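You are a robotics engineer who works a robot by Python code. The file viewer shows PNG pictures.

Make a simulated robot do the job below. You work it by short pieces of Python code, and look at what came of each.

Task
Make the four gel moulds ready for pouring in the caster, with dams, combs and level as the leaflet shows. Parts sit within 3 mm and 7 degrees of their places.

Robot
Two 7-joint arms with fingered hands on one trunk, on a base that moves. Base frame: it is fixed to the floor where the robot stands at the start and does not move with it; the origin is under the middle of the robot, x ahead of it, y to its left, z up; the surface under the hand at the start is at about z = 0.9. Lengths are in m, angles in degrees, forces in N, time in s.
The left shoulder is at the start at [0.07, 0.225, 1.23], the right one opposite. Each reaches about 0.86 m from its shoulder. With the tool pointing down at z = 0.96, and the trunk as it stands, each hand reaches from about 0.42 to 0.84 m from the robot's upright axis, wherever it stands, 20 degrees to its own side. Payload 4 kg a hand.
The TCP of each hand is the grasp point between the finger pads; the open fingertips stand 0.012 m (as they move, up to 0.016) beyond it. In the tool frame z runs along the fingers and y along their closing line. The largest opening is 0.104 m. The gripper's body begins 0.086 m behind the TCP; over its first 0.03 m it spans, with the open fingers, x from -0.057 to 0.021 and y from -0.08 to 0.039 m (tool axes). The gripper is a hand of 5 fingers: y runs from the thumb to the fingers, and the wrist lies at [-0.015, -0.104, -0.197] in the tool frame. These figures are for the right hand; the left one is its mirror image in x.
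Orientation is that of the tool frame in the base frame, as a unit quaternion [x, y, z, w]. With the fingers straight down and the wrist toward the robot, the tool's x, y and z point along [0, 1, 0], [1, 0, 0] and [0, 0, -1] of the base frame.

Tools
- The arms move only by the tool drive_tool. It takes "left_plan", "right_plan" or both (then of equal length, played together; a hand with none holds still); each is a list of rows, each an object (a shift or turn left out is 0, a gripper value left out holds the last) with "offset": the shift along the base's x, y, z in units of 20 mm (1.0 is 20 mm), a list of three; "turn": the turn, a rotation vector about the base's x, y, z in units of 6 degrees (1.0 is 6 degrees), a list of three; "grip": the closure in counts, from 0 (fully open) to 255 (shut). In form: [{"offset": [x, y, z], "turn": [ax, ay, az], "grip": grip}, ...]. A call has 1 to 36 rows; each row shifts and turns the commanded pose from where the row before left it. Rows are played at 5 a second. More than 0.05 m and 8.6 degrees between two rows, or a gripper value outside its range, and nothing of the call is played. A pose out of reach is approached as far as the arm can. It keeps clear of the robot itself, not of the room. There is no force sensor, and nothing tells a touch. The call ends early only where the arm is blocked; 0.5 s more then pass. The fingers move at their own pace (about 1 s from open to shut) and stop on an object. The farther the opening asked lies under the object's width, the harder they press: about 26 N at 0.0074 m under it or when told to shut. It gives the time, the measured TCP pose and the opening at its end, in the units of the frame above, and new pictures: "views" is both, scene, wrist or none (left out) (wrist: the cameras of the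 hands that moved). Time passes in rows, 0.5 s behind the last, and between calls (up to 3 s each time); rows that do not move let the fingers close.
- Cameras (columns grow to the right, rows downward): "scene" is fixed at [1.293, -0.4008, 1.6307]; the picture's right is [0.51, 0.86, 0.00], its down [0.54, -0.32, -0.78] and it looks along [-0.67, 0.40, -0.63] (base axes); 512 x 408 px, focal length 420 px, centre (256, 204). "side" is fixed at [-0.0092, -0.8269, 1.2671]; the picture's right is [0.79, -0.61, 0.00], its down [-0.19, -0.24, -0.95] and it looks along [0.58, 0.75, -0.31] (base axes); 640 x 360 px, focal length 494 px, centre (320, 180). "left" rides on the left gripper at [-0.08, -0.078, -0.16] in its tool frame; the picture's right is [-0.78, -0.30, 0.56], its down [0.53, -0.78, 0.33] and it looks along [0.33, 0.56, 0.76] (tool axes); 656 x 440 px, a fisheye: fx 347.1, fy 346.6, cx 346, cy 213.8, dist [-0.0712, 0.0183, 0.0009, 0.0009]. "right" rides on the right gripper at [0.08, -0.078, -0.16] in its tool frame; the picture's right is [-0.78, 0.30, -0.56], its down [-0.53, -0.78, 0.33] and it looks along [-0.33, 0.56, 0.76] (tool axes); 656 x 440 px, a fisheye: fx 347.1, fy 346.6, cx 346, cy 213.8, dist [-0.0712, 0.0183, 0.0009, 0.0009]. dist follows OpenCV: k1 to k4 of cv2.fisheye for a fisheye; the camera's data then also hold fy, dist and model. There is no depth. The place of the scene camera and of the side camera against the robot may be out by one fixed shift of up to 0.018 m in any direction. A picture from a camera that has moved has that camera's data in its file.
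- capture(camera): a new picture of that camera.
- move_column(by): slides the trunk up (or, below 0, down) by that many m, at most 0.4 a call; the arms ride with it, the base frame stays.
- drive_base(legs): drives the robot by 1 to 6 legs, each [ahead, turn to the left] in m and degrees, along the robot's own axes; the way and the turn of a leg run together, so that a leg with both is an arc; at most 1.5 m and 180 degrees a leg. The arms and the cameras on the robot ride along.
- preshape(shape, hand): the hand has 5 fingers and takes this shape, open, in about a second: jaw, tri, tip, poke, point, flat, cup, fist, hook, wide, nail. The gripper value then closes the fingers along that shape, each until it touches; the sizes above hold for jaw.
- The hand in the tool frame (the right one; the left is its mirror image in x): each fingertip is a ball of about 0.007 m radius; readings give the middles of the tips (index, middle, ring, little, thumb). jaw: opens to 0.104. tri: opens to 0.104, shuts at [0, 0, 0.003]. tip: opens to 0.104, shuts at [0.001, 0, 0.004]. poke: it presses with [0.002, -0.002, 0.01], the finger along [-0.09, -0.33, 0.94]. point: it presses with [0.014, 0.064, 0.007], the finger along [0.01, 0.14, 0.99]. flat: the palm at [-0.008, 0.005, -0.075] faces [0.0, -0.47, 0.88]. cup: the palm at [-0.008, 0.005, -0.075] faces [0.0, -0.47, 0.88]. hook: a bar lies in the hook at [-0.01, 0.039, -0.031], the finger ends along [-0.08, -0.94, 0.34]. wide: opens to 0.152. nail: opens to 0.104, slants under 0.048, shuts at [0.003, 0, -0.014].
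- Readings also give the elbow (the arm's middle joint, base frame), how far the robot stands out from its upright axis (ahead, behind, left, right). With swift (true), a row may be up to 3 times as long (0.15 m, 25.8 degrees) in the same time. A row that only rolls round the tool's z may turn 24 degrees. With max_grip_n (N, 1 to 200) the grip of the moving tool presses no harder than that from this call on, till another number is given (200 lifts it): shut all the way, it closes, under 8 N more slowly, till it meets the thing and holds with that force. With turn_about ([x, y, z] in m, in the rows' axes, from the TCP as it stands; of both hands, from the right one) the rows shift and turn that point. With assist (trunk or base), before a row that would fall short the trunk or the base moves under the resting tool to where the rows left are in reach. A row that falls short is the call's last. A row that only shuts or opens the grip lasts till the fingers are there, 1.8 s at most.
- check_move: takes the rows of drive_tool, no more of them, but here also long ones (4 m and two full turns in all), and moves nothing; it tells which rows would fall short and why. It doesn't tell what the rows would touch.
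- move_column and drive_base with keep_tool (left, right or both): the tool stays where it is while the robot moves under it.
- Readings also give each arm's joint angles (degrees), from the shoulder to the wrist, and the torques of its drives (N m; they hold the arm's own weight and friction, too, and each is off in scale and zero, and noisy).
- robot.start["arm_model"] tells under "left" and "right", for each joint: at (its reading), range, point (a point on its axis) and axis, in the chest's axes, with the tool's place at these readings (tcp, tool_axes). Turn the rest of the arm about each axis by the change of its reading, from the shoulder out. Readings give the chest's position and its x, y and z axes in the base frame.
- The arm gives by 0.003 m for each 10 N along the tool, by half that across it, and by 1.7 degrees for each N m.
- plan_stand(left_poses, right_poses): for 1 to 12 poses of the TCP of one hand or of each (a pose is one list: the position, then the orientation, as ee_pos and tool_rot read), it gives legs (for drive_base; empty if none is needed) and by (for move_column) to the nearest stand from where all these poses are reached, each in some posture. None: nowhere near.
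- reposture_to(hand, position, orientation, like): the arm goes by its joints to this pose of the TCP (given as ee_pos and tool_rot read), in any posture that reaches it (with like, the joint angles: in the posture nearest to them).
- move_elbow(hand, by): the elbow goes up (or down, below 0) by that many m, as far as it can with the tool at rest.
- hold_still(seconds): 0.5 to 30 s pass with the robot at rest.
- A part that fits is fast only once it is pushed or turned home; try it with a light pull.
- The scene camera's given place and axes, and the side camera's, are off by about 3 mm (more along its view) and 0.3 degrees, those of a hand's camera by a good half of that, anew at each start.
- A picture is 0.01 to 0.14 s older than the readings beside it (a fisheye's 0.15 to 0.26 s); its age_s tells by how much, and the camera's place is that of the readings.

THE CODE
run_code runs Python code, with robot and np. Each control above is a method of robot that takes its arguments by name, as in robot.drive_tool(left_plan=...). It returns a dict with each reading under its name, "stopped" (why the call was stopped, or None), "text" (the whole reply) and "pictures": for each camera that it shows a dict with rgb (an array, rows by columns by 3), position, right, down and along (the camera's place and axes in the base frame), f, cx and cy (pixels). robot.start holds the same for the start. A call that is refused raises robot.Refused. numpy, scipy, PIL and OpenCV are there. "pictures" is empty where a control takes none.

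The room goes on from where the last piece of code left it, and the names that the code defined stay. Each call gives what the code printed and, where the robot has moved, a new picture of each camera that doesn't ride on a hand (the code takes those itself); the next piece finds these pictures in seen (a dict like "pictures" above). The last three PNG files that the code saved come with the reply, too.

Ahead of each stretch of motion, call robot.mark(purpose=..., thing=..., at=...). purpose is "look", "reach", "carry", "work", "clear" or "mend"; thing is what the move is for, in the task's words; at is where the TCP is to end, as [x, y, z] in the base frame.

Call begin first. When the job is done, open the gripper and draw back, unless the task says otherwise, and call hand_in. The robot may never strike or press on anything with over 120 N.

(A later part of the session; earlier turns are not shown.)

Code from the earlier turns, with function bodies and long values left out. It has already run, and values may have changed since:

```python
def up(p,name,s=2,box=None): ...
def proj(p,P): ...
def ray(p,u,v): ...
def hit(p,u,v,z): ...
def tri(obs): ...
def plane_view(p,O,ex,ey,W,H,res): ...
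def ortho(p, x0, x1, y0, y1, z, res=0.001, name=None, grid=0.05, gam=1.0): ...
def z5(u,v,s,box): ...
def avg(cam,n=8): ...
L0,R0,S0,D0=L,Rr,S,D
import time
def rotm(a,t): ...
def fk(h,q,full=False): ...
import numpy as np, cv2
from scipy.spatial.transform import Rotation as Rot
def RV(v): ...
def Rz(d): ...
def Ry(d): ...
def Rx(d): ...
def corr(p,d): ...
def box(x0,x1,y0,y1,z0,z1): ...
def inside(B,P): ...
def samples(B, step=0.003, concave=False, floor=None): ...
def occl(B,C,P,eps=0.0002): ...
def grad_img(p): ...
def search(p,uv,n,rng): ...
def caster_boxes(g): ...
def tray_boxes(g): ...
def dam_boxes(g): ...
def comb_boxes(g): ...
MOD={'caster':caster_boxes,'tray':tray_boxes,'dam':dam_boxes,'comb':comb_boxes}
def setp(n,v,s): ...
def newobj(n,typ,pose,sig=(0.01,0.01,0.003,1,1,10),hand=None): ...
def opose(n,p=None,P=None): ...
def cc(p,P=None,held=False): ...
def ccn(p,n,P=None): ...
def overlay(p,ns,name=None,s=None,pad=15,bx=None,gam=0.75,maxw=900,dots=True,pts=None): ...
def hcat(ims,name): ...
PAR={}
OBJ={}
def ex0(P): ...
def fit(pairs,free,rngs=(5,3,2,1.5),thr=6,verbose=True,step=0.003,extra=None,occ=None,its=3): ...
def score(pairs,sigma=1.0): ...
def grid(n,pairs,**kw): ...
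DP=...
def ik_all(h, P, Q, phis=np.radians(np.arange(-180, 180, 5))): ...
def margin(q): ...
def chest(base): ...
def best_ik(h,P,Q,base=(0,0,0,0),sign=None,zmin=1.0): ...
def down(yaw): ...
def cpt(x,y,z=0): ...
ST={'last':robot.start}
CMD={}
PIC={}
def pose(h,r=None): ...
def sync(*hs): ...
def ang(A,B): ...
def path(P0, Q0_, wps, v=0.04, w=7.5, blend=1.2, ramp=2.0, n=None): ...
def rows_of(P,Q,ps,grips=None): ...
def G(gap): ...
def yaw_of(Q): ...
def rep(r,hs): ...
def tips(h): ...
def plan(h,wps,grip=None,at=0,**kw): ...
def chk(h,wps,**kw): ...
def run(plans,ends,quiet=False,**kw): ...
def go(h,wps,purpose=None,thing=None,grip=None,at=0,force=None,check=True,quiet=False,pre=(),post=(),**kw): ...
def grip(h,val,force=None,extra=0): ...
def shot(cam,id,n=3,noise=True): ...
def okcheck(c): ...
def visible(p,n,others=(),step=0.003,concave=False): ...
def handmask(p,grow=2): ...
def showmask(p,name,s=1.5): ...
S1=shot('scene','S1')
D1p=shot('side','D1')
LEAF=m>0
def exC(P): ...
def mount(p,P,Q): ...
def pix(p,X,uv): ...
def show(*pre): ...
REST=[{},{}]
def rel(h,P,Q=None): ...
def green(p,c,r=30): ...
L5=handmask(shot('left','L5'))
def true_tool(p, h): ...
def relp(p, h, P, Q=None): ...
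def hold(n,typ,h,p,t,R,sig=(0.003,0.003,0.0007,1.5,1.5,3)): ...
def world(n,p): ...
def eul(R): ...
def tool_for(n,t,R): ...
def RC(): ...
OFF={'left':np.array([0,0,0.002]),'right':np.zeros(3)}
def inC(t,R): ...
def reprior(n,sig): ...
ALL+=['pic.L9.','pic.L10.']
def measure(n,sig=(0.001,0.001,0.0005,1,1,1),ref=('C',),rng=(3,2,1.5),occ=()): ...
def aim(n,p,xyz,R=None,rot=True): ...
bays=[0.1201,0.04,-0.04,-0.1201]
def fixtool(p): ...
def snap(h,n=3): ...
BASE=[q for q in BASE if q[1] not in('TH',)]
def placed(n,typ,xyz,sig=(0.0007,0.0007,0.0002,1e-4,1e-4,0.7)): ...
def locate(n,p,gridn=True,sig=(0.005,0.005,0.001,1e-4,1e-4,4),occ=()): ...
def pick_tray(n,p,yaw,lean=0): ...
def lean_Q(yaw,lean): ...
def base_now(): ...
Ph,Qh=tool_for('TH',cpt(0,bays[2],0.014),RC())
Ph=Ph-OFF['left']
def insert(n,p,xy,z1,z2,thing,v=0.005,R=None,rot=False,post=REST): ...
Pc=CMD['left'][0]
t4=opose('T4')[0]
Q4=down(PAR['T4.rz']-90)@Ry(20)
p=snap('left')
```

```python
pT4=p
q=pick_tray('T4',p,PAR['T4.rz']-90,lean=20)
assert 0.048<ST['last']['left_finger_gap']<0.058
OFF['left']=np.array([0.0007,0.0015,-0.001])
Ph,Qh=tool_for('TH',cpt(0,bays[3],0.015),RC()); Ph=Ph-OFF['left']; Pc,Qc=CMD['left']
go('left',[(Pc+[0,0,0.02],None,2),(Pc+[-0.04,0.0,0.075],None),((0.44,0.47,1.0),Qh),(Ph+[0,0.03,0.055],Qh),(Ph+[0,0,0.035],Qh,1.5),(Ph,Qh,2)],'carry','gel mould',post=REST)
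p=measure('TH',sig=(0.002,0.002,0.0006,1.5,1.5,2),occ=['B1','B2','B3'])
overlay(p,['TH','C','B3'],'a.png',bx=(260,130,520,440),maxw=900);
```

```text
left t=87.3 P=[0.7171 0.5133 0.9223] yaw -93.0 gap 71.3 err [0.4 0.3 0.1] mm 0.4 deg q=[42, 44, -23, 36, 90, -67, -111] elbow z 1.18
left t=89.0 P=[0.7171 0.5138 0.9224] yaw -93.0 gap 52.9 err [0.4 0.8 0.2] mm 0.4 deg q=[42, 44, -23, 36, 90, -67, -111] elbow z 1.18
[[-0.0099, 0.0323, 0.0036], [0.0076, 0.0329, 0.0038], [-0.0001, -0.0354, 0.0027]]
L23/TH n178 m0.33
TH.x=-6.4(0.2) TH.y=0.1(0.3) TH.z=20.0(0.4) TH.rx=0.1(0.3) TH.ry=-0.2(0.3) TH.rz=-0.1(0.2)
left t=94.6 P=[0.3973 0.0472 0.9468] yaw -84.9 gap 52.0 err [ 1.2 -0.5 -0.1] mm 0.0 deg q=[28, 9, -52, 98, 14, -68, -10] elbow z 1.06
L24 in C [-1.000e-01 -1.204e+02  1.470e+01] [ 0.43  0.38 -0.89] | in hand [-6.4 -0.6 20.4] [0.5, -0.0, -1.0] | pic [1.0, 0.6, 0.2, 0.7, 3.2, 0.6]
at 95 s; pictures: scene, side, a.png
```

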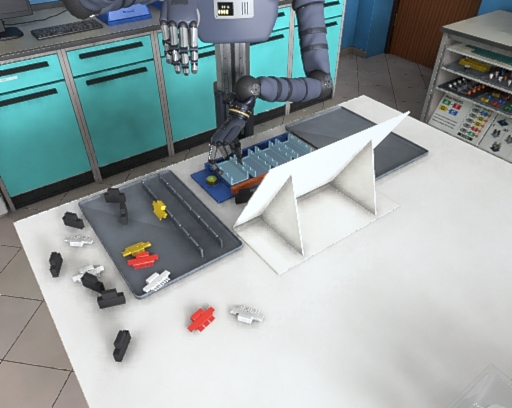

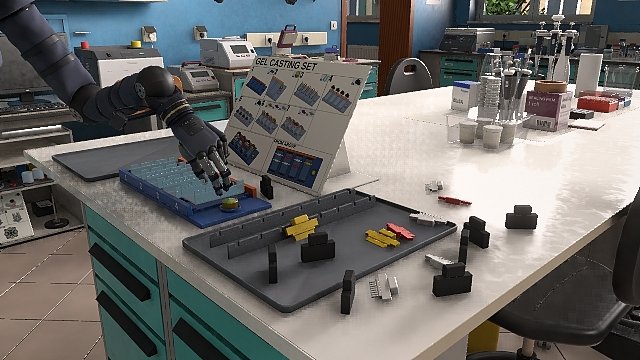

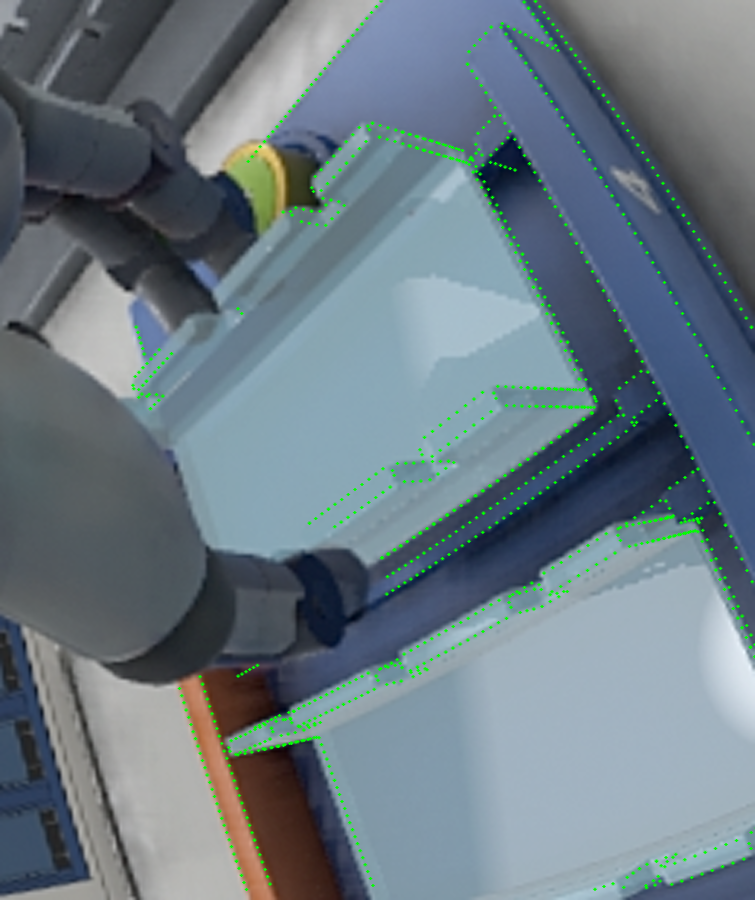

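```python
np.set_printoptions(suppress=True)
t,R=world('TH',p)
insert('TH',p,(0,bays[3]),0.013,0.0007,'gel mould',R=Rz(0.7)@R,rot=True)
p=measure('TH',occ=['B1','B2','B3'])
overlay(p,['TH','C','B1'],'a.png',bx=(280,140,540,400),maxw=700,dots=False);
```

```text
left t=96.6 P=[0.3962 0.0491 0.9323] yaw -84.6 gap 51.9 err [ 0.   1.1 -0.6] mm 0.4 deg q=[27, 9, -53, 96, 13, -66, -9] elbow z 1.06
L25 in C [   0.8 -120.9    1.2] [ 0.44 -0.12 -0.57] | in hand [-5.6  0.3 21. ] [0.5, -0.5, -1.1] | pic [1.1, 0.1, -0.1, -0.2, 2.3, 1.6]
at 97 s; pictures: scene, side, a.png
```

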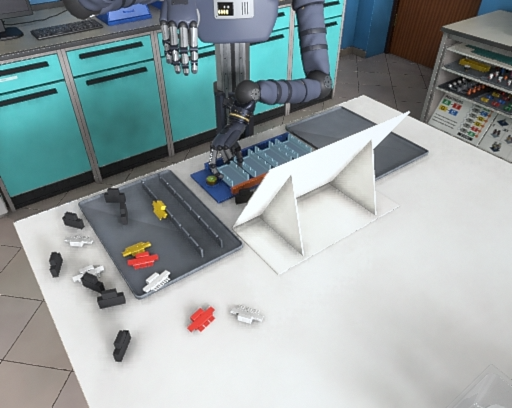

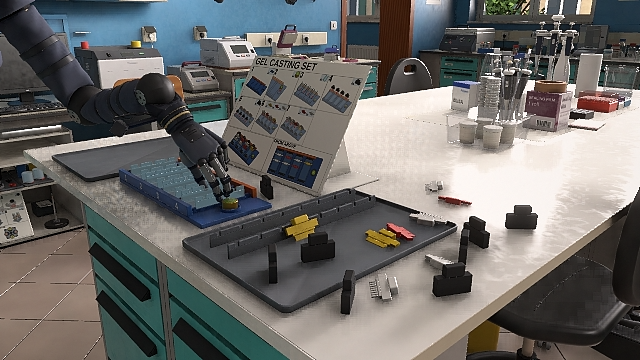

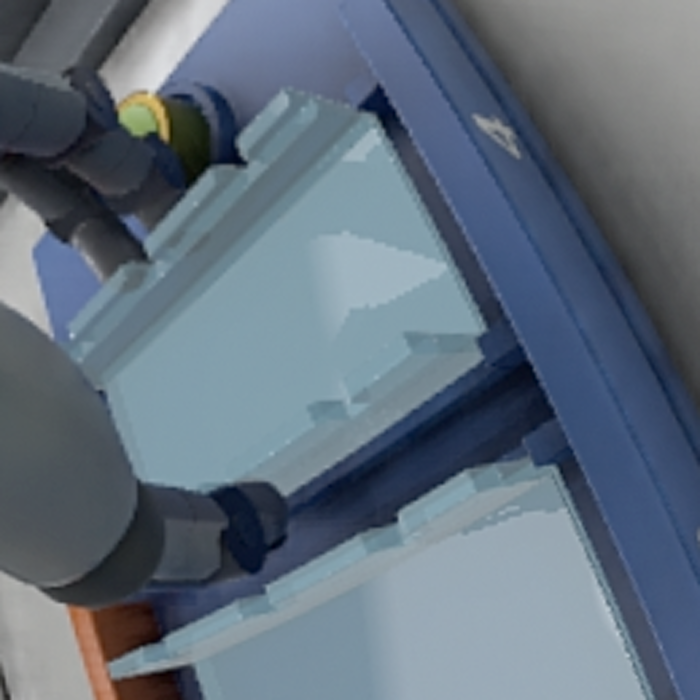

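```python
placed('B4','tray',(0,bays[3],0.001))
def crop(p,bx,s,gam=1.0):
    im=(255*(np.asarray(p['rgb'])[bx[1]:bx[3],bx[0]:bx[2]]/255.)**gam).astype(np.uint8); return cv2.resize(im,None,fx=s,fy=s,interpolation=cv2.INTER_CUBIC)
hcat([crop(L5,(195,95,325,175),8),crop(L5,(260,15,310,65),8)],'a.png')
hcat([crop(R0,(285,155,370,250),8,1.5),crop(R0,(285,300,410,425),6,1.3)],'b.png')
hcat([crop(D1p,(278,208,326,246),12),crop(D1p,(360,205,460,305),8)],'c.png')
```

```text
at 97 s; pictures: a.png, b.png, c.png
```

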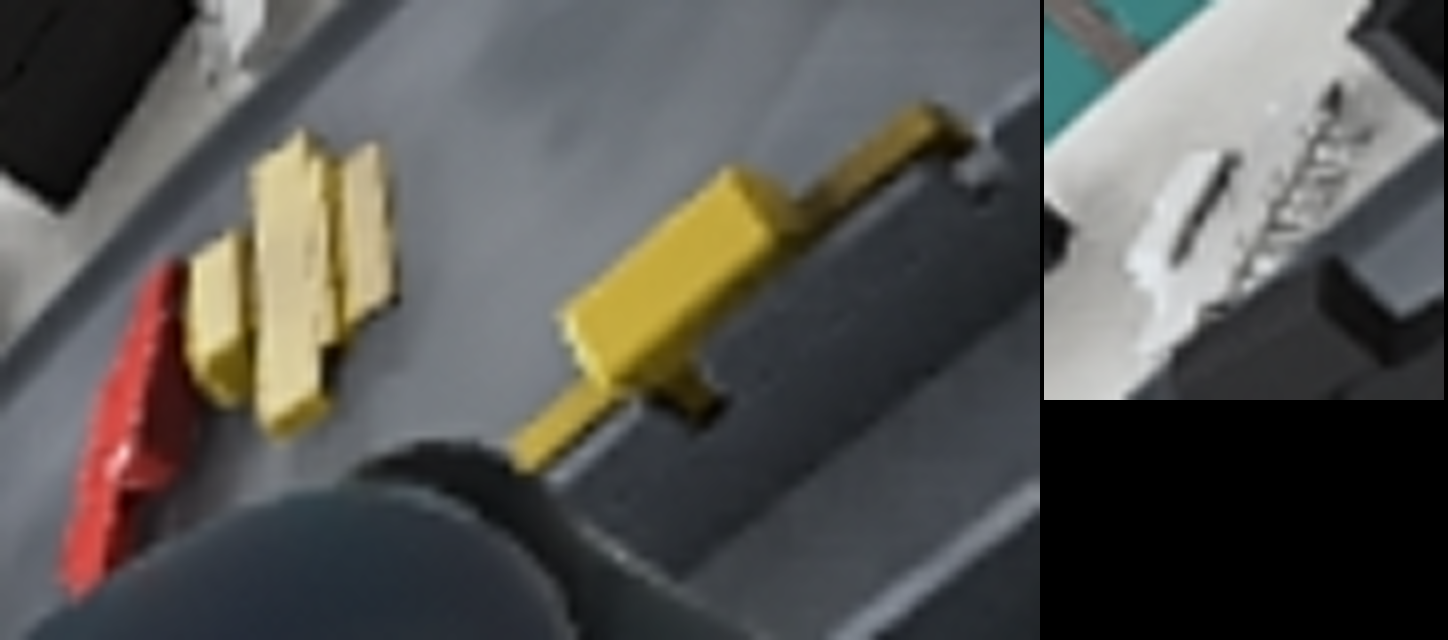

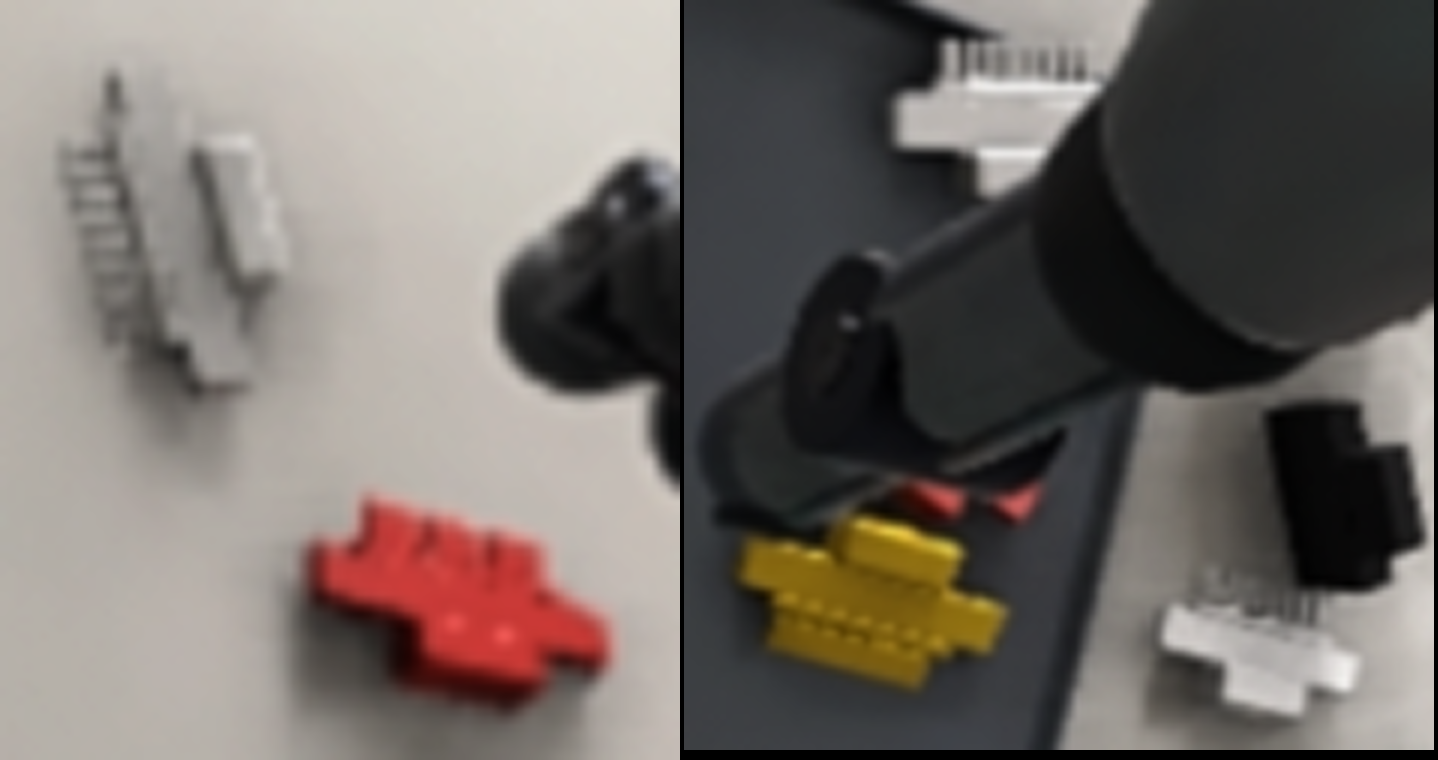

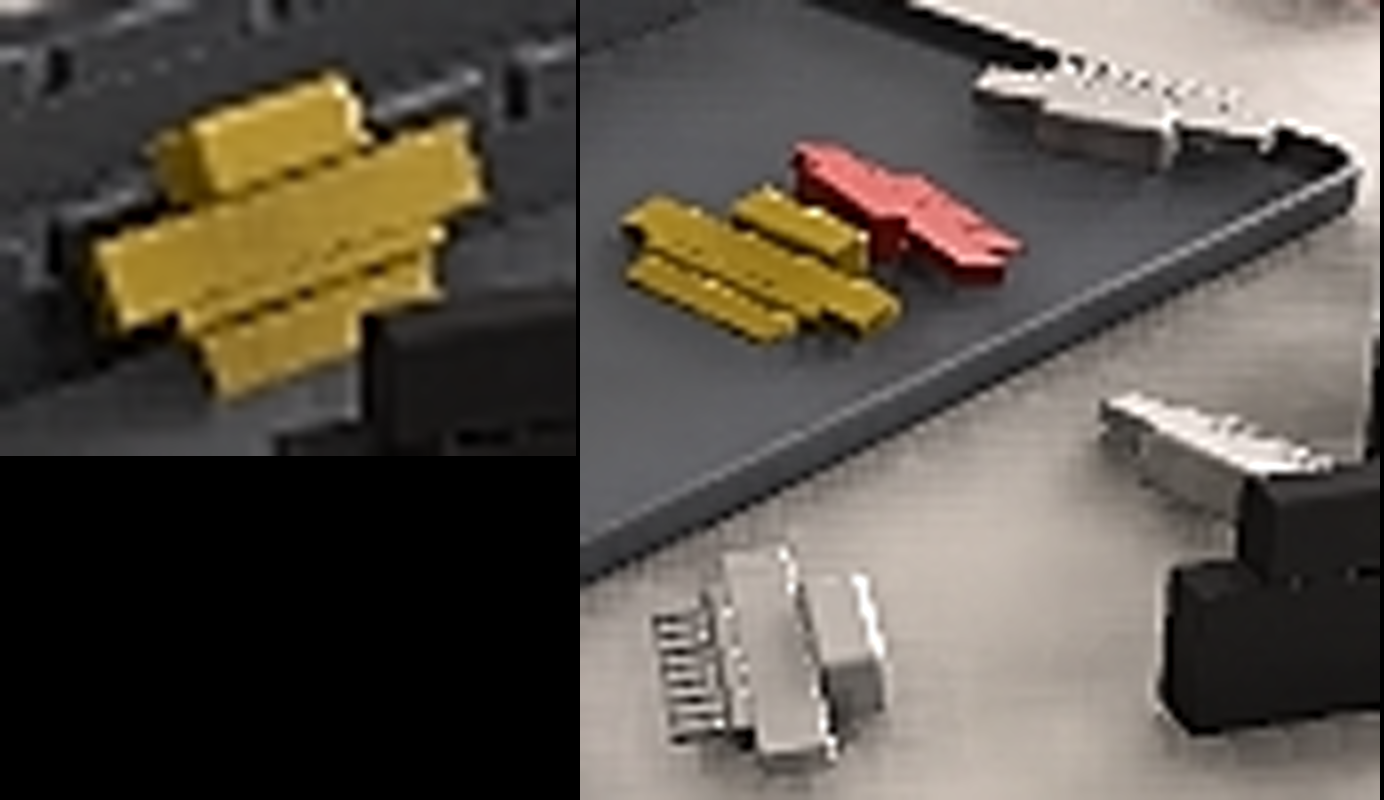

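```python
def comb_boxes(g):
    return np.array([box(-g('k.t'),g('k.t'),-g('k.w'),g('k.w'),0,g('k.h')),box(-g('k.t2'),g('k.t2'),-g('k.w2'),g('k.w2'),g('k.h1'),g('k.h2')),
      box(-g('k.t'),g('k.t'),-g('k.w4'),g('k.w4'),-g('k.h4'),0.001),box(-g('k.t3'),g('k.t3'),-g('k.w3'),g('k.w3'),-g('k.h3'),-0.001)])
MOD['comb']=comb_boxes
for k,v in dict(t=0.0025,w=0.034,h=0.013,t2=0.006,w2=0.014,h1=0.0128,h2=0.024,w4=0.024,h4=0.004,t3=0.001,w3=0.021,h3=0.015).items(): setp('k.'+k,v,0.0004 if k in('t','t3') else 0.0012)
KP={'W1':(0.838,-0.143,-50,0,0),'R1':(0.804,-0.230,-165,0,0),'W2':(0.668,-0.268,-160,-8,0.004),'R2':(0.590,-0.278,170,0,0.004),'Y2':(0.538,-0.281,3,10,0.004),'W3':(0.570,-0.397,180,0,0),'W4':(0.431,-0.392,-38,10,0),'Y1':(0.428,-0.188,95,55,0.012)}
def comb_pre(phi,tilt): return Rz(phi)@Ry(90-tilt)
def comb_info(n,p=None):
    t,R=opose(n) if OBJ[n]['hand'] is None else world(n,p); h=R[:,2]
    hc=t+R@[0,0,0.5*(PAR['k.h']+PAR['k.h2'])]
    return '%s handle %s phi %.1f tilt %.1f roll %.1f'%(n,hc.round(4),np.degrees(np.arctan2(h[1],h[0])),np.degrees(np.arcsin(h[2])),np.degrees(np.arcsin(R[2,1])))
views={'W1':[S1,D1p,R0],'R1':[S1,D1p,R0],'W2':[S1,D1p,R0],'R2':[S1,D1p,L5],'Y2':[S1,D1p,R0,L5],'W3':[S1,R0],'W4':[S1,D1p],'Y1':[S1,D1p]}
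for n,(x,y,phi,tl,z) in KP.items():
    newobj(n,'comb',(x,y,z+0.005,0,0,0),(0.005,0.005,0.002 if n!='Y1' else 0.005,8,8,3 if n!='Y1' else 6)); OBJ[n]['ontable']=True; OBJ[n]['pre']=comb_pre(phi,tl)
    pr=[(v,n) for v in views[n]]
    grid(n,pr,x=np.arange(-3,4)*0.002,y=np.arange(-3,4)*0.002,rx=[-6,0,6])
    fit(pr,[n+'.'],rngs=(2.5,2,1.5),verbose=0,occ=list(DP),step=0.002)
kp=[(v,n) for n in KP for v in views[n]]
fit(kp,[n+'.' for n in KP]+['k.'],rngs=(1.5,1.5,1.2),verbose=0,occ=list(DP),step=0.002); show('k.')
for n in KP: print(comb_info(n))
hcat([overlay(S1,list(KP),maxw=1300)],'a.png'); hcat([overlay(D1p,list(KP),maxw=1300)],'b.png'); hcat([overlay(R0,['W1','R1'],maxw=600),overlay(R0,['Y2','W3','W2'],maxw=700)],'c.png')
```

```text
k.t=2.3 k.w=33.8 k.h=12.8 k.t2=5.7 k.w2=14.5 k.h1=13.0 k.h2=23.8 k.w4=24.5 k.h4=3.3 k.t3=0.4 k.w3=20.9 k.h3=13.9
W1 handle [ 0.8483 -0.1555  0.9085] phi -48.7 tilt 6.0 roll 1.5
R1 handle [ 0.7921 -0.2369  0.9079] phi -159.6 tilt 6.9 roll 0.0
W2 handle [ 0.6564 -0.2811  0.9113] phi -155.5 tilt -3.1 roll -0.2
R2 handle [ 0.5682 -0.2838  0.9122] phi 177.5 tilt 0.7 roll 0.4
Y2 handle [ 0.5569 -0.2823  0.9115] phi 2.6 tilt 8.1 roll -0.2
W3 handle [ 0.5508 -0.4006  0.9071] phi -177.4 tilt 2.3 roll 0.4
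W4 handle [ 0.4474 -0.4037  0.9095] phi -39.0 tilt 9.6 roll 0.0
Y1 handle [ 0.4319 -0.1819  0.9339] phi 99.5 tilt 57.9 roll -1.3
at 97 s; pictures: a.png, b.png, c.png
```

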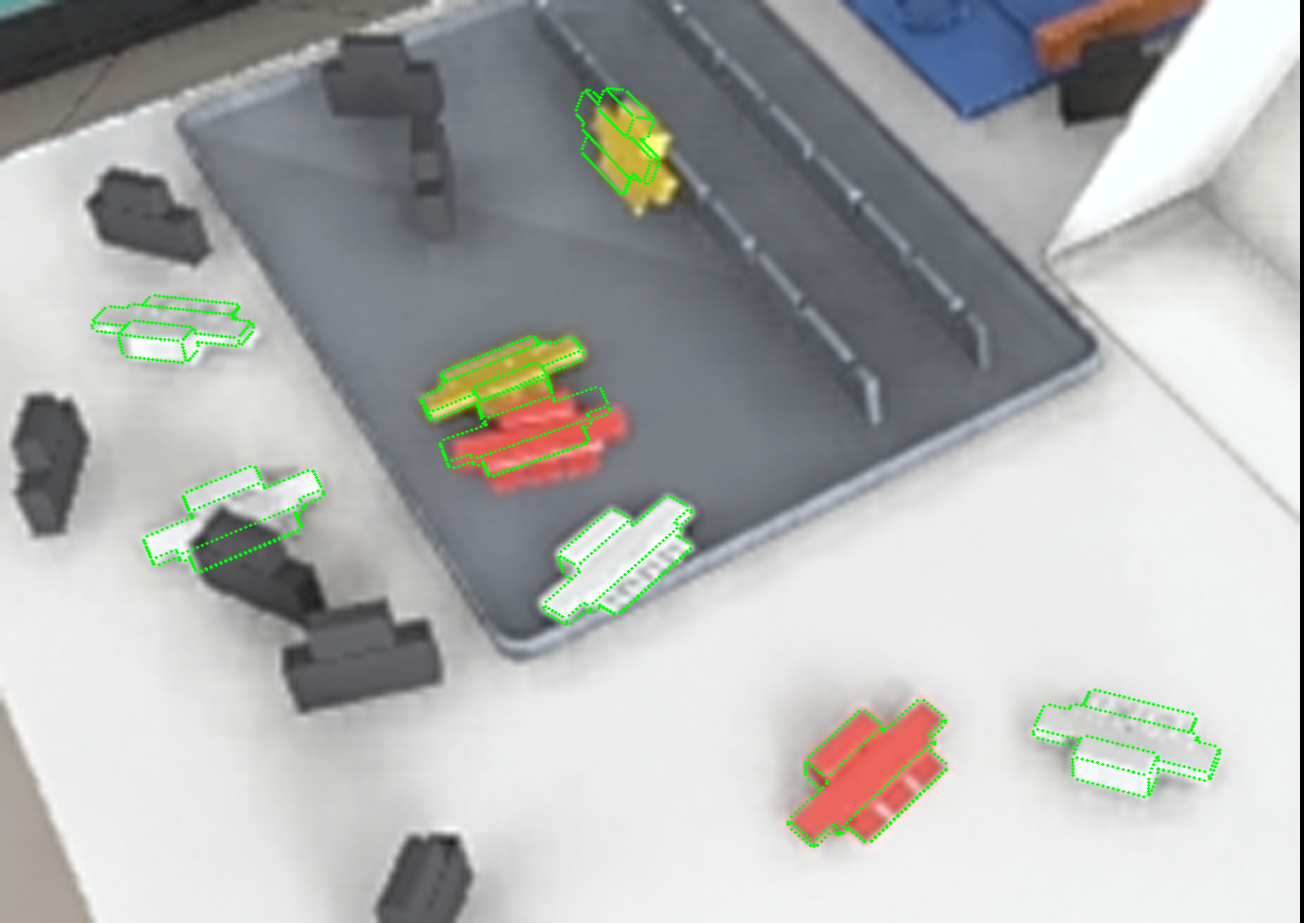

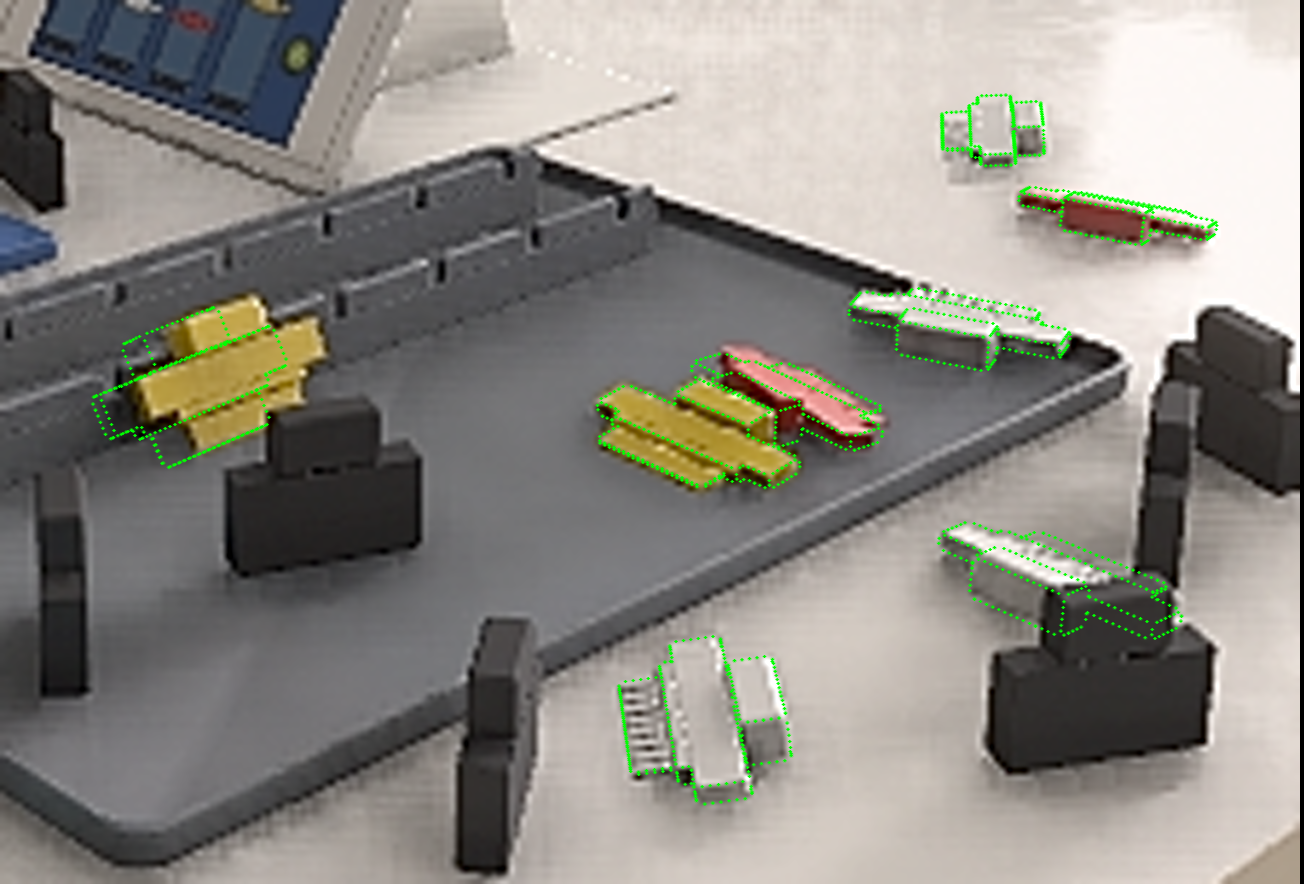

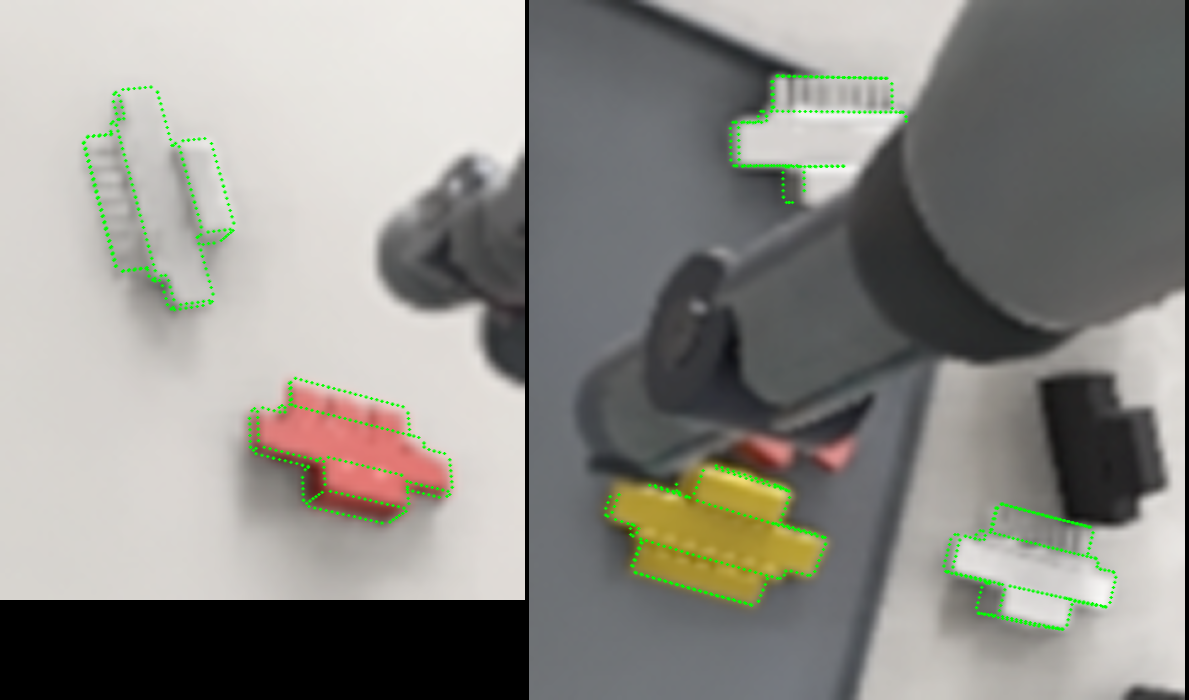

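```python
for n,dx in (('R2',0.009),('Y1',0.014)):
    setp(n+'.x',PAR[n+'.x']+dx,0.005); pr=[(v,n) for v in views[n]]
    grid(n,pr,x=np.arange(-3,4)*0.0015,y=np.arange(-3,4)*0.0015,z=[-0.003,0,0.003] if n=='Y1' else [0],rx=[-8,0,8]); fit(pr,[n+'.'],rngs=(2.5,2,1.5),verbose=0,occ=list(DP)+['Y2'],step=0.002); print(comb_info(n))
hcat([overlay(S1,['R2','Y1','Y2'],maxw=500),overlay(D1p,['R2','Y1','Y2'],maxw=900)],'a.png')
def Qcomb(case,al):
    a=np.radians(al); z=np.array([np.sin(a),0,-np.cos(a)]); y=np.array([0,1.,0])*(1 if case=='A' else -1); return np.array([np.cross(y,z),y,z]).T
GP=np.array([-0.002,0,0.020])
def comb_tool(t,R,case,al):
    Q=R@Qcomb(case,al); return t+R@GP-Q@[0,0,0.0035],Q
def slot(b,x,flip): return cpt(x,bays[b],0.022),RC()@Rz(180*flip)
PH=np.radians(np.arange(-180,180,10))
def mg(P,Q,st,h='right'): return best_ik(h,P,Q,st)[0]
def evalstand(st):
    o={}
    o['dam place 5']=[mg(cpt(0.062*s,bays[i],0.038),down(5),st) for i in range(4) for s in (1,-1)]
    o['dam place 95']=[mg(cpt(0.062*s,bays[i],0.038),down(95),st) for i in range(4) for s in (1,-1)]
    o['dam pick thick']=[max(mg(opose(n)[0]+[0,0,0.037],down(PAR[n+'.rz']+k),st) for k in (0,180)) for n in DP]
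    o['dam pick ends']=[max(mg(opose(n)[0]+[0,0,0.037],down(PAR[n+'.rz']+k),st) for k in (90,-90)) for n in DP]
    for case,flip,al in (('A',0,50),('B',1,38),('B',0,38)):
        o['place %s%d'%(case,flip)]=[mg(*comb_tool(*slot(b,x,flip),case,al),st) for b in range(4) for x in (0.035,0)]
    for case,al in (('A',55),('B',38)):
        o['pick '+case]=[mg(*comb_tool(*opose(n),case,al),st) for n in KP]
    return o
print(list(KP))
for st in ((-0.01,0.05,25,0.08),(-0.01,0.05,40,0.08),(0,-0.05,40,0.08),(-0.015,0.12,25,0.08)):
    print(st)
    for k,v in evalstand(st).items(): print('   %-15s'%k,' '.join('%3d'%x for x in v))
```

```text
R2 handle [ 0.5771 -0.2782  0.9116] phi 166.0 tilt 7.1 roll -0.1
Y1 handle [ 0.4477 -0.1801  0.9339] phi 95.7 tilt 60.2 roll -0.1
['W1', 'R1', 'W2', 'R2', 'Y2', 'W3', 'W4', 'Y1']
(-0.01, 0.05, 25, 0.08)
   dam place 5      28  17  30  22  23  10  14   0
   dam place 95     48  33  41  21  34  13  30   8
   dam pick thick   30  33  41  49  51  58 -99  35
   dam pick ends    19  39  34  41  51  35  40  34
   place A0         32  29  20  17  11   8   7   3
   place B1         42  44  49  52  46  49  43  46
   place B0          2   0   9   8  14  14  12  11
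   pick A          -99  50  43  26  24  35  47  30
   pick B          -99 -99  54  41  28  51  26  10
(-0.01, 0.05, 40, 0.08)
   dam place 5      27  21  23  14  12   2   4  -8
   dam place 95     38  21  29  10  23   3  21   0
   dam pick thick   29  35  37  46  43  46 -99  38
   dam pick ends    23  37  41  39  42  48  48  25
   place A0         22  20  11   9   4   2   1  -1
   place B1         53  54  52  45  47  39  45  37
   place B0         14  12  14  15  13  12  10  10
   pick A          -99  51  39  30  27  35  30  44
   pick B          -99 -99  35  42  37  31  26  10
(0, -0.05, 40, 0.08)
   dam place 5      30  18  27  22  25  17  14   4
   dam place 95     53  38  41  24  31  13  24   5
   dam pick thick   16  19  33  38  36  43   9  41
   dam pick ends     7  30  25  41  37  53  63  27
   place A0         39  36  25  23  13  11   5   3
   place B1         48  49  54  56  54  46  47  40
   place B0          3   1  11  10  14  14  14  14
   pick A          -99  43  31  19  41  23  44  36
   pick B          -99  47  53  28  28  46  29   0
(-0.015, 0.12, 25, 0.08)
   dam place 5      30  22  24  12  15   1   9  -7
   dam place 95     42  22  34  13  30   8  29   7
   dam pick thick   39  35  42  47  53  58 -99  34
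   dam pick ends    31  42  40  44  49  43 -99  34
   place A0         21  18  12   9   7   3   6   2
   place B1         49  52  46  50  43  46  47  44
   place B0          9   7  14  14  13  12   8   8
   pick A          -99  58  50  22 -99  44  28  26
   pick B          -99 -99  29  48  35  37  19  18
at 97 s; pictures: a.png
```

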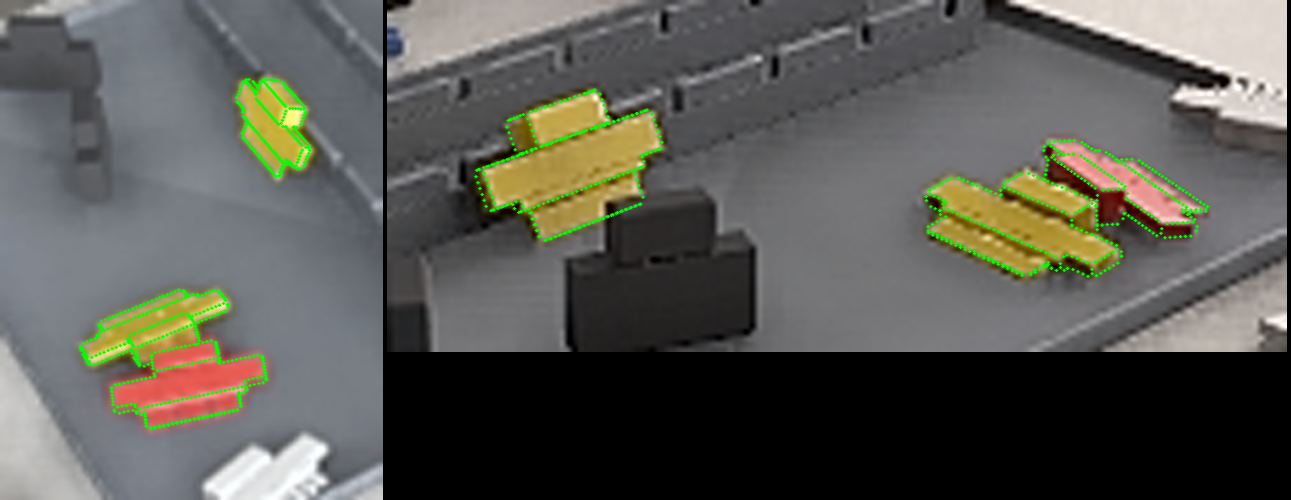

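```python
def emu(P,Q,st):
    c,R=chest(st); c2,R2=chest(base_now()); return c2+R2@R.T@(np.asarray(P)-c),R2@R.T@Q
def reach_ok(h,P,Q,st):
    P2,Q2=emu(P,Q,st); r=robot.plan_stand(**{h+'_poses':[list(map(float,P2))+list(map(float,Rot.from_matrix(Q2).as_quat()))]}); return r
for st in ((0,-0.04,15,0.12),(0,-0.04,25,0.12),(0,-0.04,25,0.18),(-0.03,-0.04,25,0.12),(0,-0.08,25,0.12),(0,-0.08,35,0.12)):
    print(st); o=evalstand(st)
    o['dam place 185']=[mg(cpt(0.062*s,bays[i],0.038),down(185),st) for i in range(4) for s in (1,-1)]
    o['D7 lean']=[mg(opose('D7')[0]+[0,0,0.037],down(PAR['D7.rz'])@Ry(-l),st) for l in (0,10,15,20,25)]
    for k,v in o.items():
        if k not in('place B0','dam pick ends'): print('   %-15s'%k,' '.join('%3d'%x for x in v))
r=reach_ok('right',cpt(-0.062,bays[3],0.038),down(5),(0,-0.04,25,0.12)); print(r['text'])
print((down(52)@Ry(-20))[:,2])
```

```text
(0, -0.04, 15, 0.12)
   dam place 5       1   0  17  13  29  19  32  14
   dam place 95     16  19  31  33  45  34  47  25
   dam pick thick   29  28  45  60  42  61 -99  33
   place A0         17  17  31  27  33  22  24  16
   place B1        -99   0  19  24  35  39  45  49
   pick A          -99  48  49  24  32  37  63  37
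   pick B          -99 -99  60  40  18  58  24  15
   dam place 185   -99 -99 -99   9  15  25  30  38
   D7 lean         -99 -99 -99  27  36
(0, -0.04, 25, 0.12)
   dam place 5      15  10  27  17  30  22  29  13
   dam place 95     31  31  45  39  46  27  38  18
   dam pick thick   25  25  44  49  44  55 -99  39
   place A0         27  26  39  30  27  19  18  12
   place B1         19  24  37  40  49  52  47  51
   pick A          -99  47  43  23  36  33  54  41
   pick B          -99  15  66  36  21  44  28  10
   dam place 185   -99   6  13  24  32  38  36  41
   D7 lean         -99  15  32  41  48
(0, -0.04, 25, 0.18)
   dam place 5      12   9  27  19  33  21  33  13
   dam place 95     28  29  42  43  54  35  46  27
   dam pick thick   33  33  49  39  49  63 -99  39
   place A0         26  24  39  30  32  19  26  12
   place B1        -99  16  31  36  46  49  48  53
   pick A          -99  48  49  27  30  44  64  43
   pick B          -99 -99  52  47  27  66  26  20
   dam place 185   -99  -4 -99  21  29  36  36  44
   D7 lean         -99 -99 -99  22  33
(-0.03, -0.04, 25, 0.12)
   dam place 5      15  12  29  20  33  23  32  18
   dam place 95     30  32  45  42  52  30  44  22
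   dam pick thick   30  29  49  52  46  62 -99  35
   place A0         29  27  41  38  30  26  21  18
   place B1        -99  21  34  38  47  50  45  48
   pick A          -99  51  49  25  31  38  36  38
   pick B          -99 -99  58  41  26  52  24  14
   dam place 185   -99   3 -99  24  29  38  32  41
   D7 lean         -99 -99 -99  20  32
(0, -0.08, 25, 0.12)
   dam place 5       6   3  22  14  32  20  30  19
   dam place 95     23  24  38  37  52  33  43  22
   dam pick thick   23  21  39  48  41  52 -99  38
   place A0         21  19  34  32  33  26  23  15
   place B1        -99  13  29  33  44  47  49  53
   pick A          -99  44  43  22  40  32  53  42
   pick B          -99  27  71  34  18  43  27  10
   dam place 185   -99 -99 -99  16  24  32  35  41
   D7 lean         -99  31  41  48  54
(0, -0.08, 35, 0.12)
   dam place 5      20  13  30  20  28  20  27  17
   dam place 95     38  36  52  38  43  25  34  16
   dam pick thick   20  20  38  42  39  48 -99  41
   place A0         31  29  39  37  26  22  17  11
   place B1         29  33  46  48  52  56  51  52
   pick A          -99  45  38  21  44  29  48  42
   pick B          -99  40  63  32  23  51  27   7
   dam place 185   -99  13  24  31  37  44  37  43
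   D7 lean         -99  40  48  54  60
legs: []
by: 0.0
[ 0.26951555 -0.21056863 -0.93969262]
at 97 s; pictures: scene, side
```

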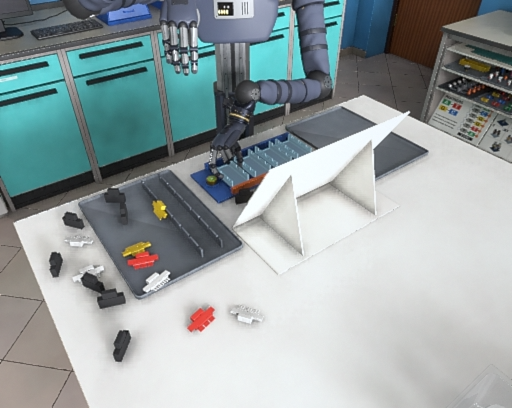

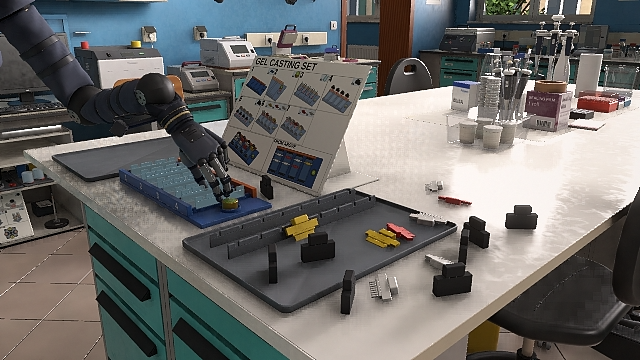

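```python
STAND=(-0.012,-0.07,33,0.12)
robot.mark(purpose='clear',thing='gel mould',at=[0.487,0.5,1.1])
grip('left',G(0.061)); Pc=CMD['left'][0]
go('left',[(Pc+[-0.003,0,0.03],None,1.8),(Pc+[-0.005,0.03,0.08],None),((0.487,0.50,1.10),down(-110))],post=REST)
pl=snap('left')
d8=opose('D8')[0]; Pt=np.array([d8[0],d8[1],1.07]); Qt=down(PAR['D8.rz'])
b=base_now(); dx,dy=STAND[0]-b[0],STAND[1]-b[1]; hd=np.degrees(np.arctan2(dy,dx)); print(hd,np.hypot(dx,dy))
robot.mark(purpose='reach',thing='dam',at=[float(x) for x in Pt.round(3)])
r=robot.drive_base(legs=[[0,float(hd-b[2])]]); ST['last']=r; sync(); print(r['robot x, y, heading'],r['stopped'])
P2,Q2=emu(Pt,Qt,(*STAND[:3],base_now()[3])); m,q,E=best_ik('right',P2,Q2,base_now(),sign=-1); print(P2,m,q,E)
r=robot.reposture_to(hand='right',position=[float(x) for x in P2],orientation=[float(x) for x in Rot.from_matrix(Q2).as_quat()],like=[float(x) for x in q]); ST['last']=r; sync(); rep(r,['right','left'])
```

```text
left t=97.9 P=[0.3977 0.0482 0.933 ] yaw -84.4 gap 61.8 err [1.5 0.2 0.1] mm 0.3 deg q=[27, 9, -53, 96, 13, -66, -9] elbow z 1.06
left t=101.6 P=[0.486  0.4994 1.1023] yaw -109.9 gap 61.4 err [-1.  -0.6  2.3] mm 0.2 deg q=[6, 70, 4, 101, 107, -92, -71] elbow z 1.24
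-84.99482832851415 0.3782423032924795
[-0.0453, 0.3066, -85.4] None
[-0.20431664 -0.20437069  1.07      ] 25 [ 101.   37. -119.  118.   58.  -90.  132.] [-0.43 -0.07  1.39]
right t=110.5 P=[-0.2041 -0.2044  1.0697] yaw -131.5 gap 103.6 err [0. 0. 0.] mm 0.0 deg q=[100, 38, -118, 118, 57, -90, 132] elbow z 1.39
left t=110.5 P=[ 0.3865 -0.0566  1.1019] yaw -170.3 gap 61.4 err [0. 0. 0.] mm 0.0 deg q=[5, 69, 4, 101, 107, -92, -71] elbow z 1.24
at 110 s; pictures: scene, side
```

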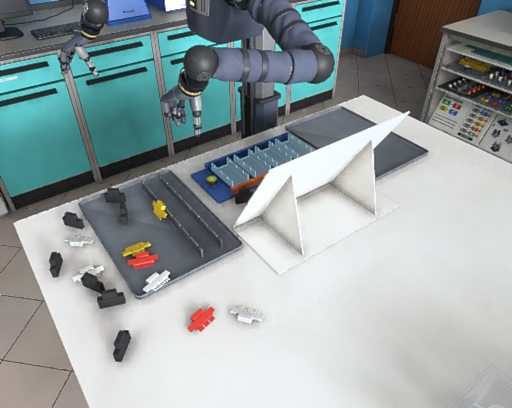

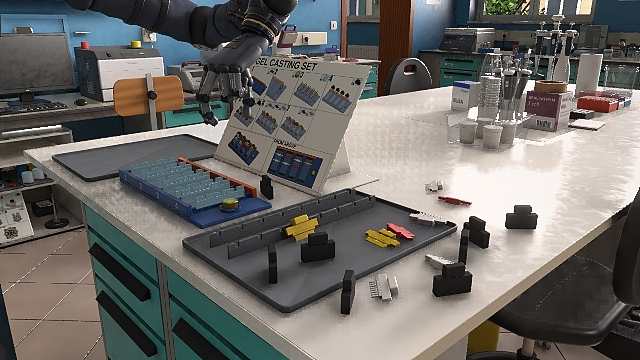

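```python
r=robot.drive_base(legs=[[0.378,0],[0,118.2]]); ST['last']=r; print(r['robot x, y, heading'],r['stopped'])
r=robot.preshape(shape='tri',hand='right'); ST['last']=r; sync(); rep(r,['right','left']); print(tips('right'))
p=snap('right'); showmask(p,'a.png',1.5); pR26=p
pl2=snap('left'); up(pl2,'b.png',1.2)
```

```text
[-0.0101, -0.0707, 34.1] None
right t=118.8 P=[0.5103 0.0443 1.0696] yaw -11.9 gap 101.8 err [0. 0. 0.] mm 0.0 deg q=[100, 38, -118, 118, 57, -90, 132] elbow z 1.39
left t=118.8 P=[0.092  0.4858 1.1007] yaw -50.7 gap 61.4 err [0. 0. 0.] mm 0.0 deg q=[5, 69, 4, 101, 107, -92, -72] elbow z 1.24
[[ 0.0074  0.0582  0.003 ]
 [-0.0098  0.0597  0.0044]
 [-0.025  -0.0071 -0.0518]
 [-0.037  -0.0086 -0.0552]
 [-0.0002 -0.0595  0.0025]]
at 119 s; pictures: scene, side, a.png, b.png
```

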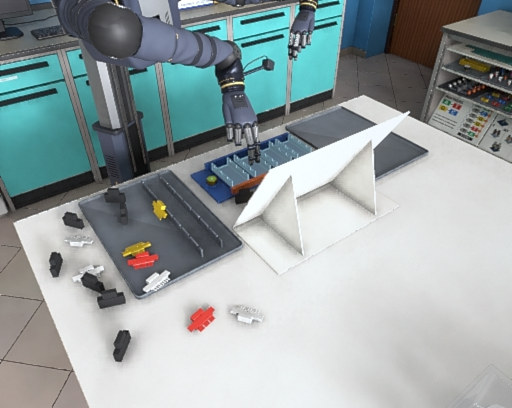

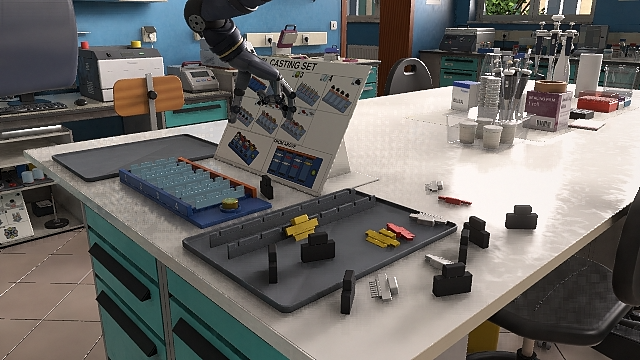

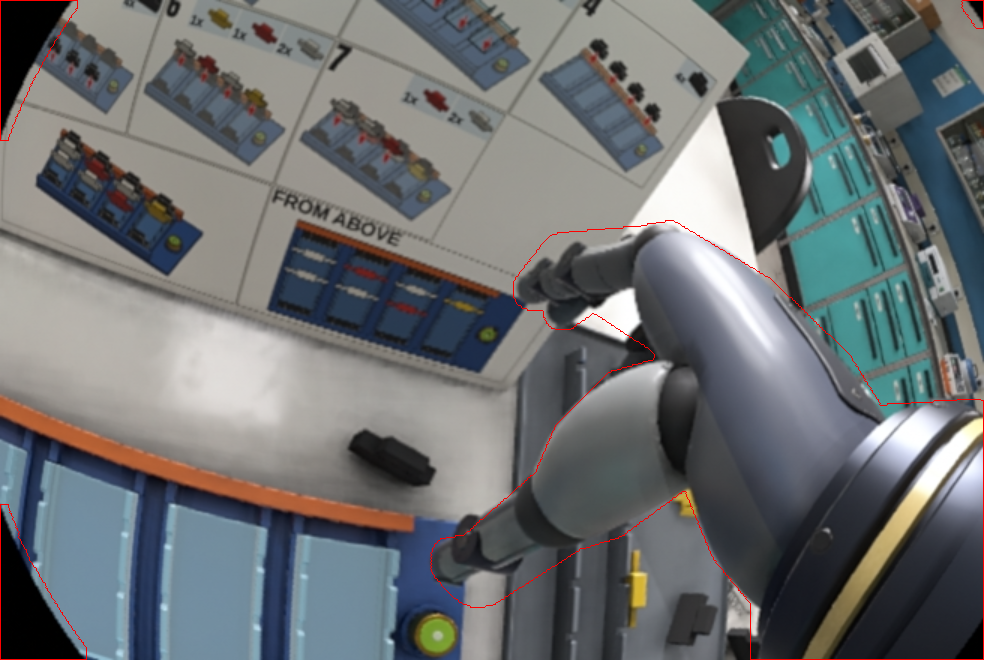

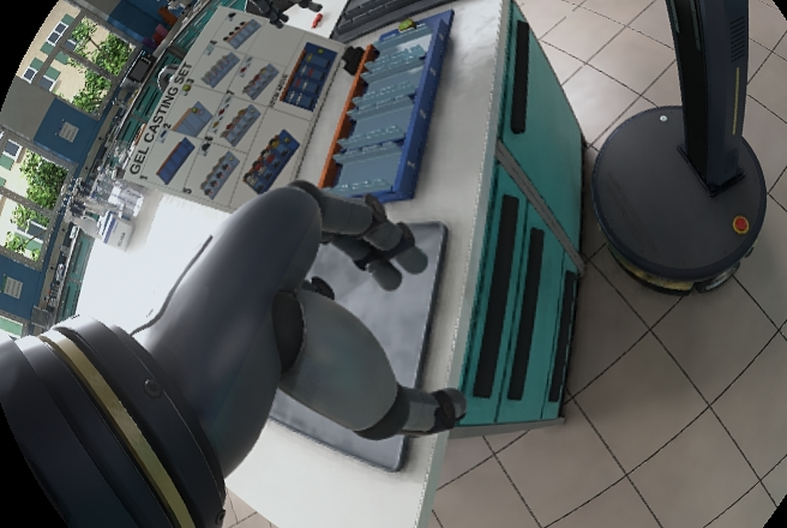

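```python
BS=['B1','B2','B3','B4']
for n,y in zip(BS,bays): placed(n,'tray',(0,y,0.001),(0.0005,0.0005,0.001,1e-4,1e-4,0.5))
S3=shot('scene','S3');S3['mask']=LEAF.copy();S3['mask'][:168,:265]=True;D4p=shot('side','D4')
for q in (pR26,pl2,pl):
    fit([(q,n) for n in ['C']+BS+(['D8'] if q is pR26 else [])],['pic.%s.'%q['id']],rngs=(5,3,2,1.5),verbose=0); show('pic.%s.'%q['id'])
setp('t.h',0.0275,0.001);setp('t.t',0.003,0.0002);setp('t.b',0.0285,0.0004);setp('t.f',0.003,0.0004)
for n in ('T2','T3','T4'): reprior(n,(0.003,0.003,0.0001,1e-4,1e-4,1)); setp(n+'.z',0,0.0001)
tv=[(PIC['L13'],'T2'),(PIC['L18'],'T3'),(pT4,'T4')]
NEW=[(q,n) for q in (pR26,pl2,D4p) for n in ['C']+BS]+[(pR26,'D8'),(pl2,'D8')]+tv
def exB(P): return np.r_[exC(P),[(P[n+'.z']-P['C.z'])/0.0001 for n in BS]]
ALL=list(dict.fromkeys(ALL+['pic.%s.'%q['id'] for q,n in NEW if q['cam'] in('left','right')]+[n+'.' for n in BS]))
t0=time.time(); fit(BASE+NEW,ALL,rngs=(2,1.5,1.2),extra=exB,verbose=0); print(time.time()-t0)
show('C.','c.','cam.l','cam.r','t.','d.','table','D8','pic.'+pR26['id']); print([inC(*opose(n)) for n in BS])
hcat([overlay(pR26,['C','D8']+BS,maxw=1000),overlay(pT4,['T4'],maxw=500)],'a.png')
```

```text
pic.R27.0=1.4 pic.R27.1=0.1 pic.R27.2=0.1 pic.R27.3=-1.3 pic.R27.4=1.8 pic.R27.5=-0.4
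pic.L28.0=-0.2 pic.L28.1=-0.1 pic.L28.2=0.9 pic.L28.3=-1.2 pic.L28.4=1.4 pic.L28.5=0.9
pic.L26.0=0.1 pic.L26.1=0.3 pic.L26.2=0.1 pic.L26.3=0.4 pic.L26.4=0.4 pic.L26.5=0.8
10.289754390716553
cam.left.0=-0.5 cam.left.1=0.6 cam.left.2=-1.5 cam.left.3=-0.3 cam.left.4=1.9 cam.left.5=2.9 cam.right.0=0.3 cam.right.1=0.4 cam.right.2=0.3 cam.right.3=-1.3 cam.right.4=1.1 cam.right.5=3.0 c.Li=68.2 c.tw=10.0 c.hw=20.5 c.tb=8.7 c.Lw=160.1 c.p=80.1 c.y0=-209.3 c.g=29.7 c.wr=3.2 c.hr=5.9 c.xp=55.6 c.gp=27.0 c.gp2=33.0 c.hp=10.2 table=902.3 C.x=386.6 C.y=168.7 C.z=910.9 C.rx=0.0 C.ry=-0.0 C.rz=5.0 d.t=5.6 d.w=26.1 d.h=26.4 d.t2=4.8 d.w2=14.5 d.h2=42.3 t.a=55.1 t.b=28.8 t.h=28.3 t.t=3.6 t.n=35.2 t.w=3.1 t.d=7.4 t.f=3.3 D8.x=513.3 D8.y=33.0 D8.z=0.0 D8.rx=0.0 D8.ry=0.0 D8.rz=-13.2 c.y1=160.1 pic.R27.0=1.0 pic.R27.1=0.3 pic.R27.2=0.4 pic.R27.3=0.2 pic.R27.4=1.3 pic.R27.5=-1.1
[(array([  0.4, 120.2,   0. ]), array([-0.  ,  0.  , -0.09])), (array([ 0.2, 39.9,  0. ]), array([-0.  ,  0.  ,  0.04])), (array([  0.6, -40.3,   0. ]), array([-0.  ,  0.  ,  0.01])), (array([   1.1, -120.2,    0. ]), array([-0.  ,  0.  , -0.12]))]
at 119 s; pictures: a.png
```

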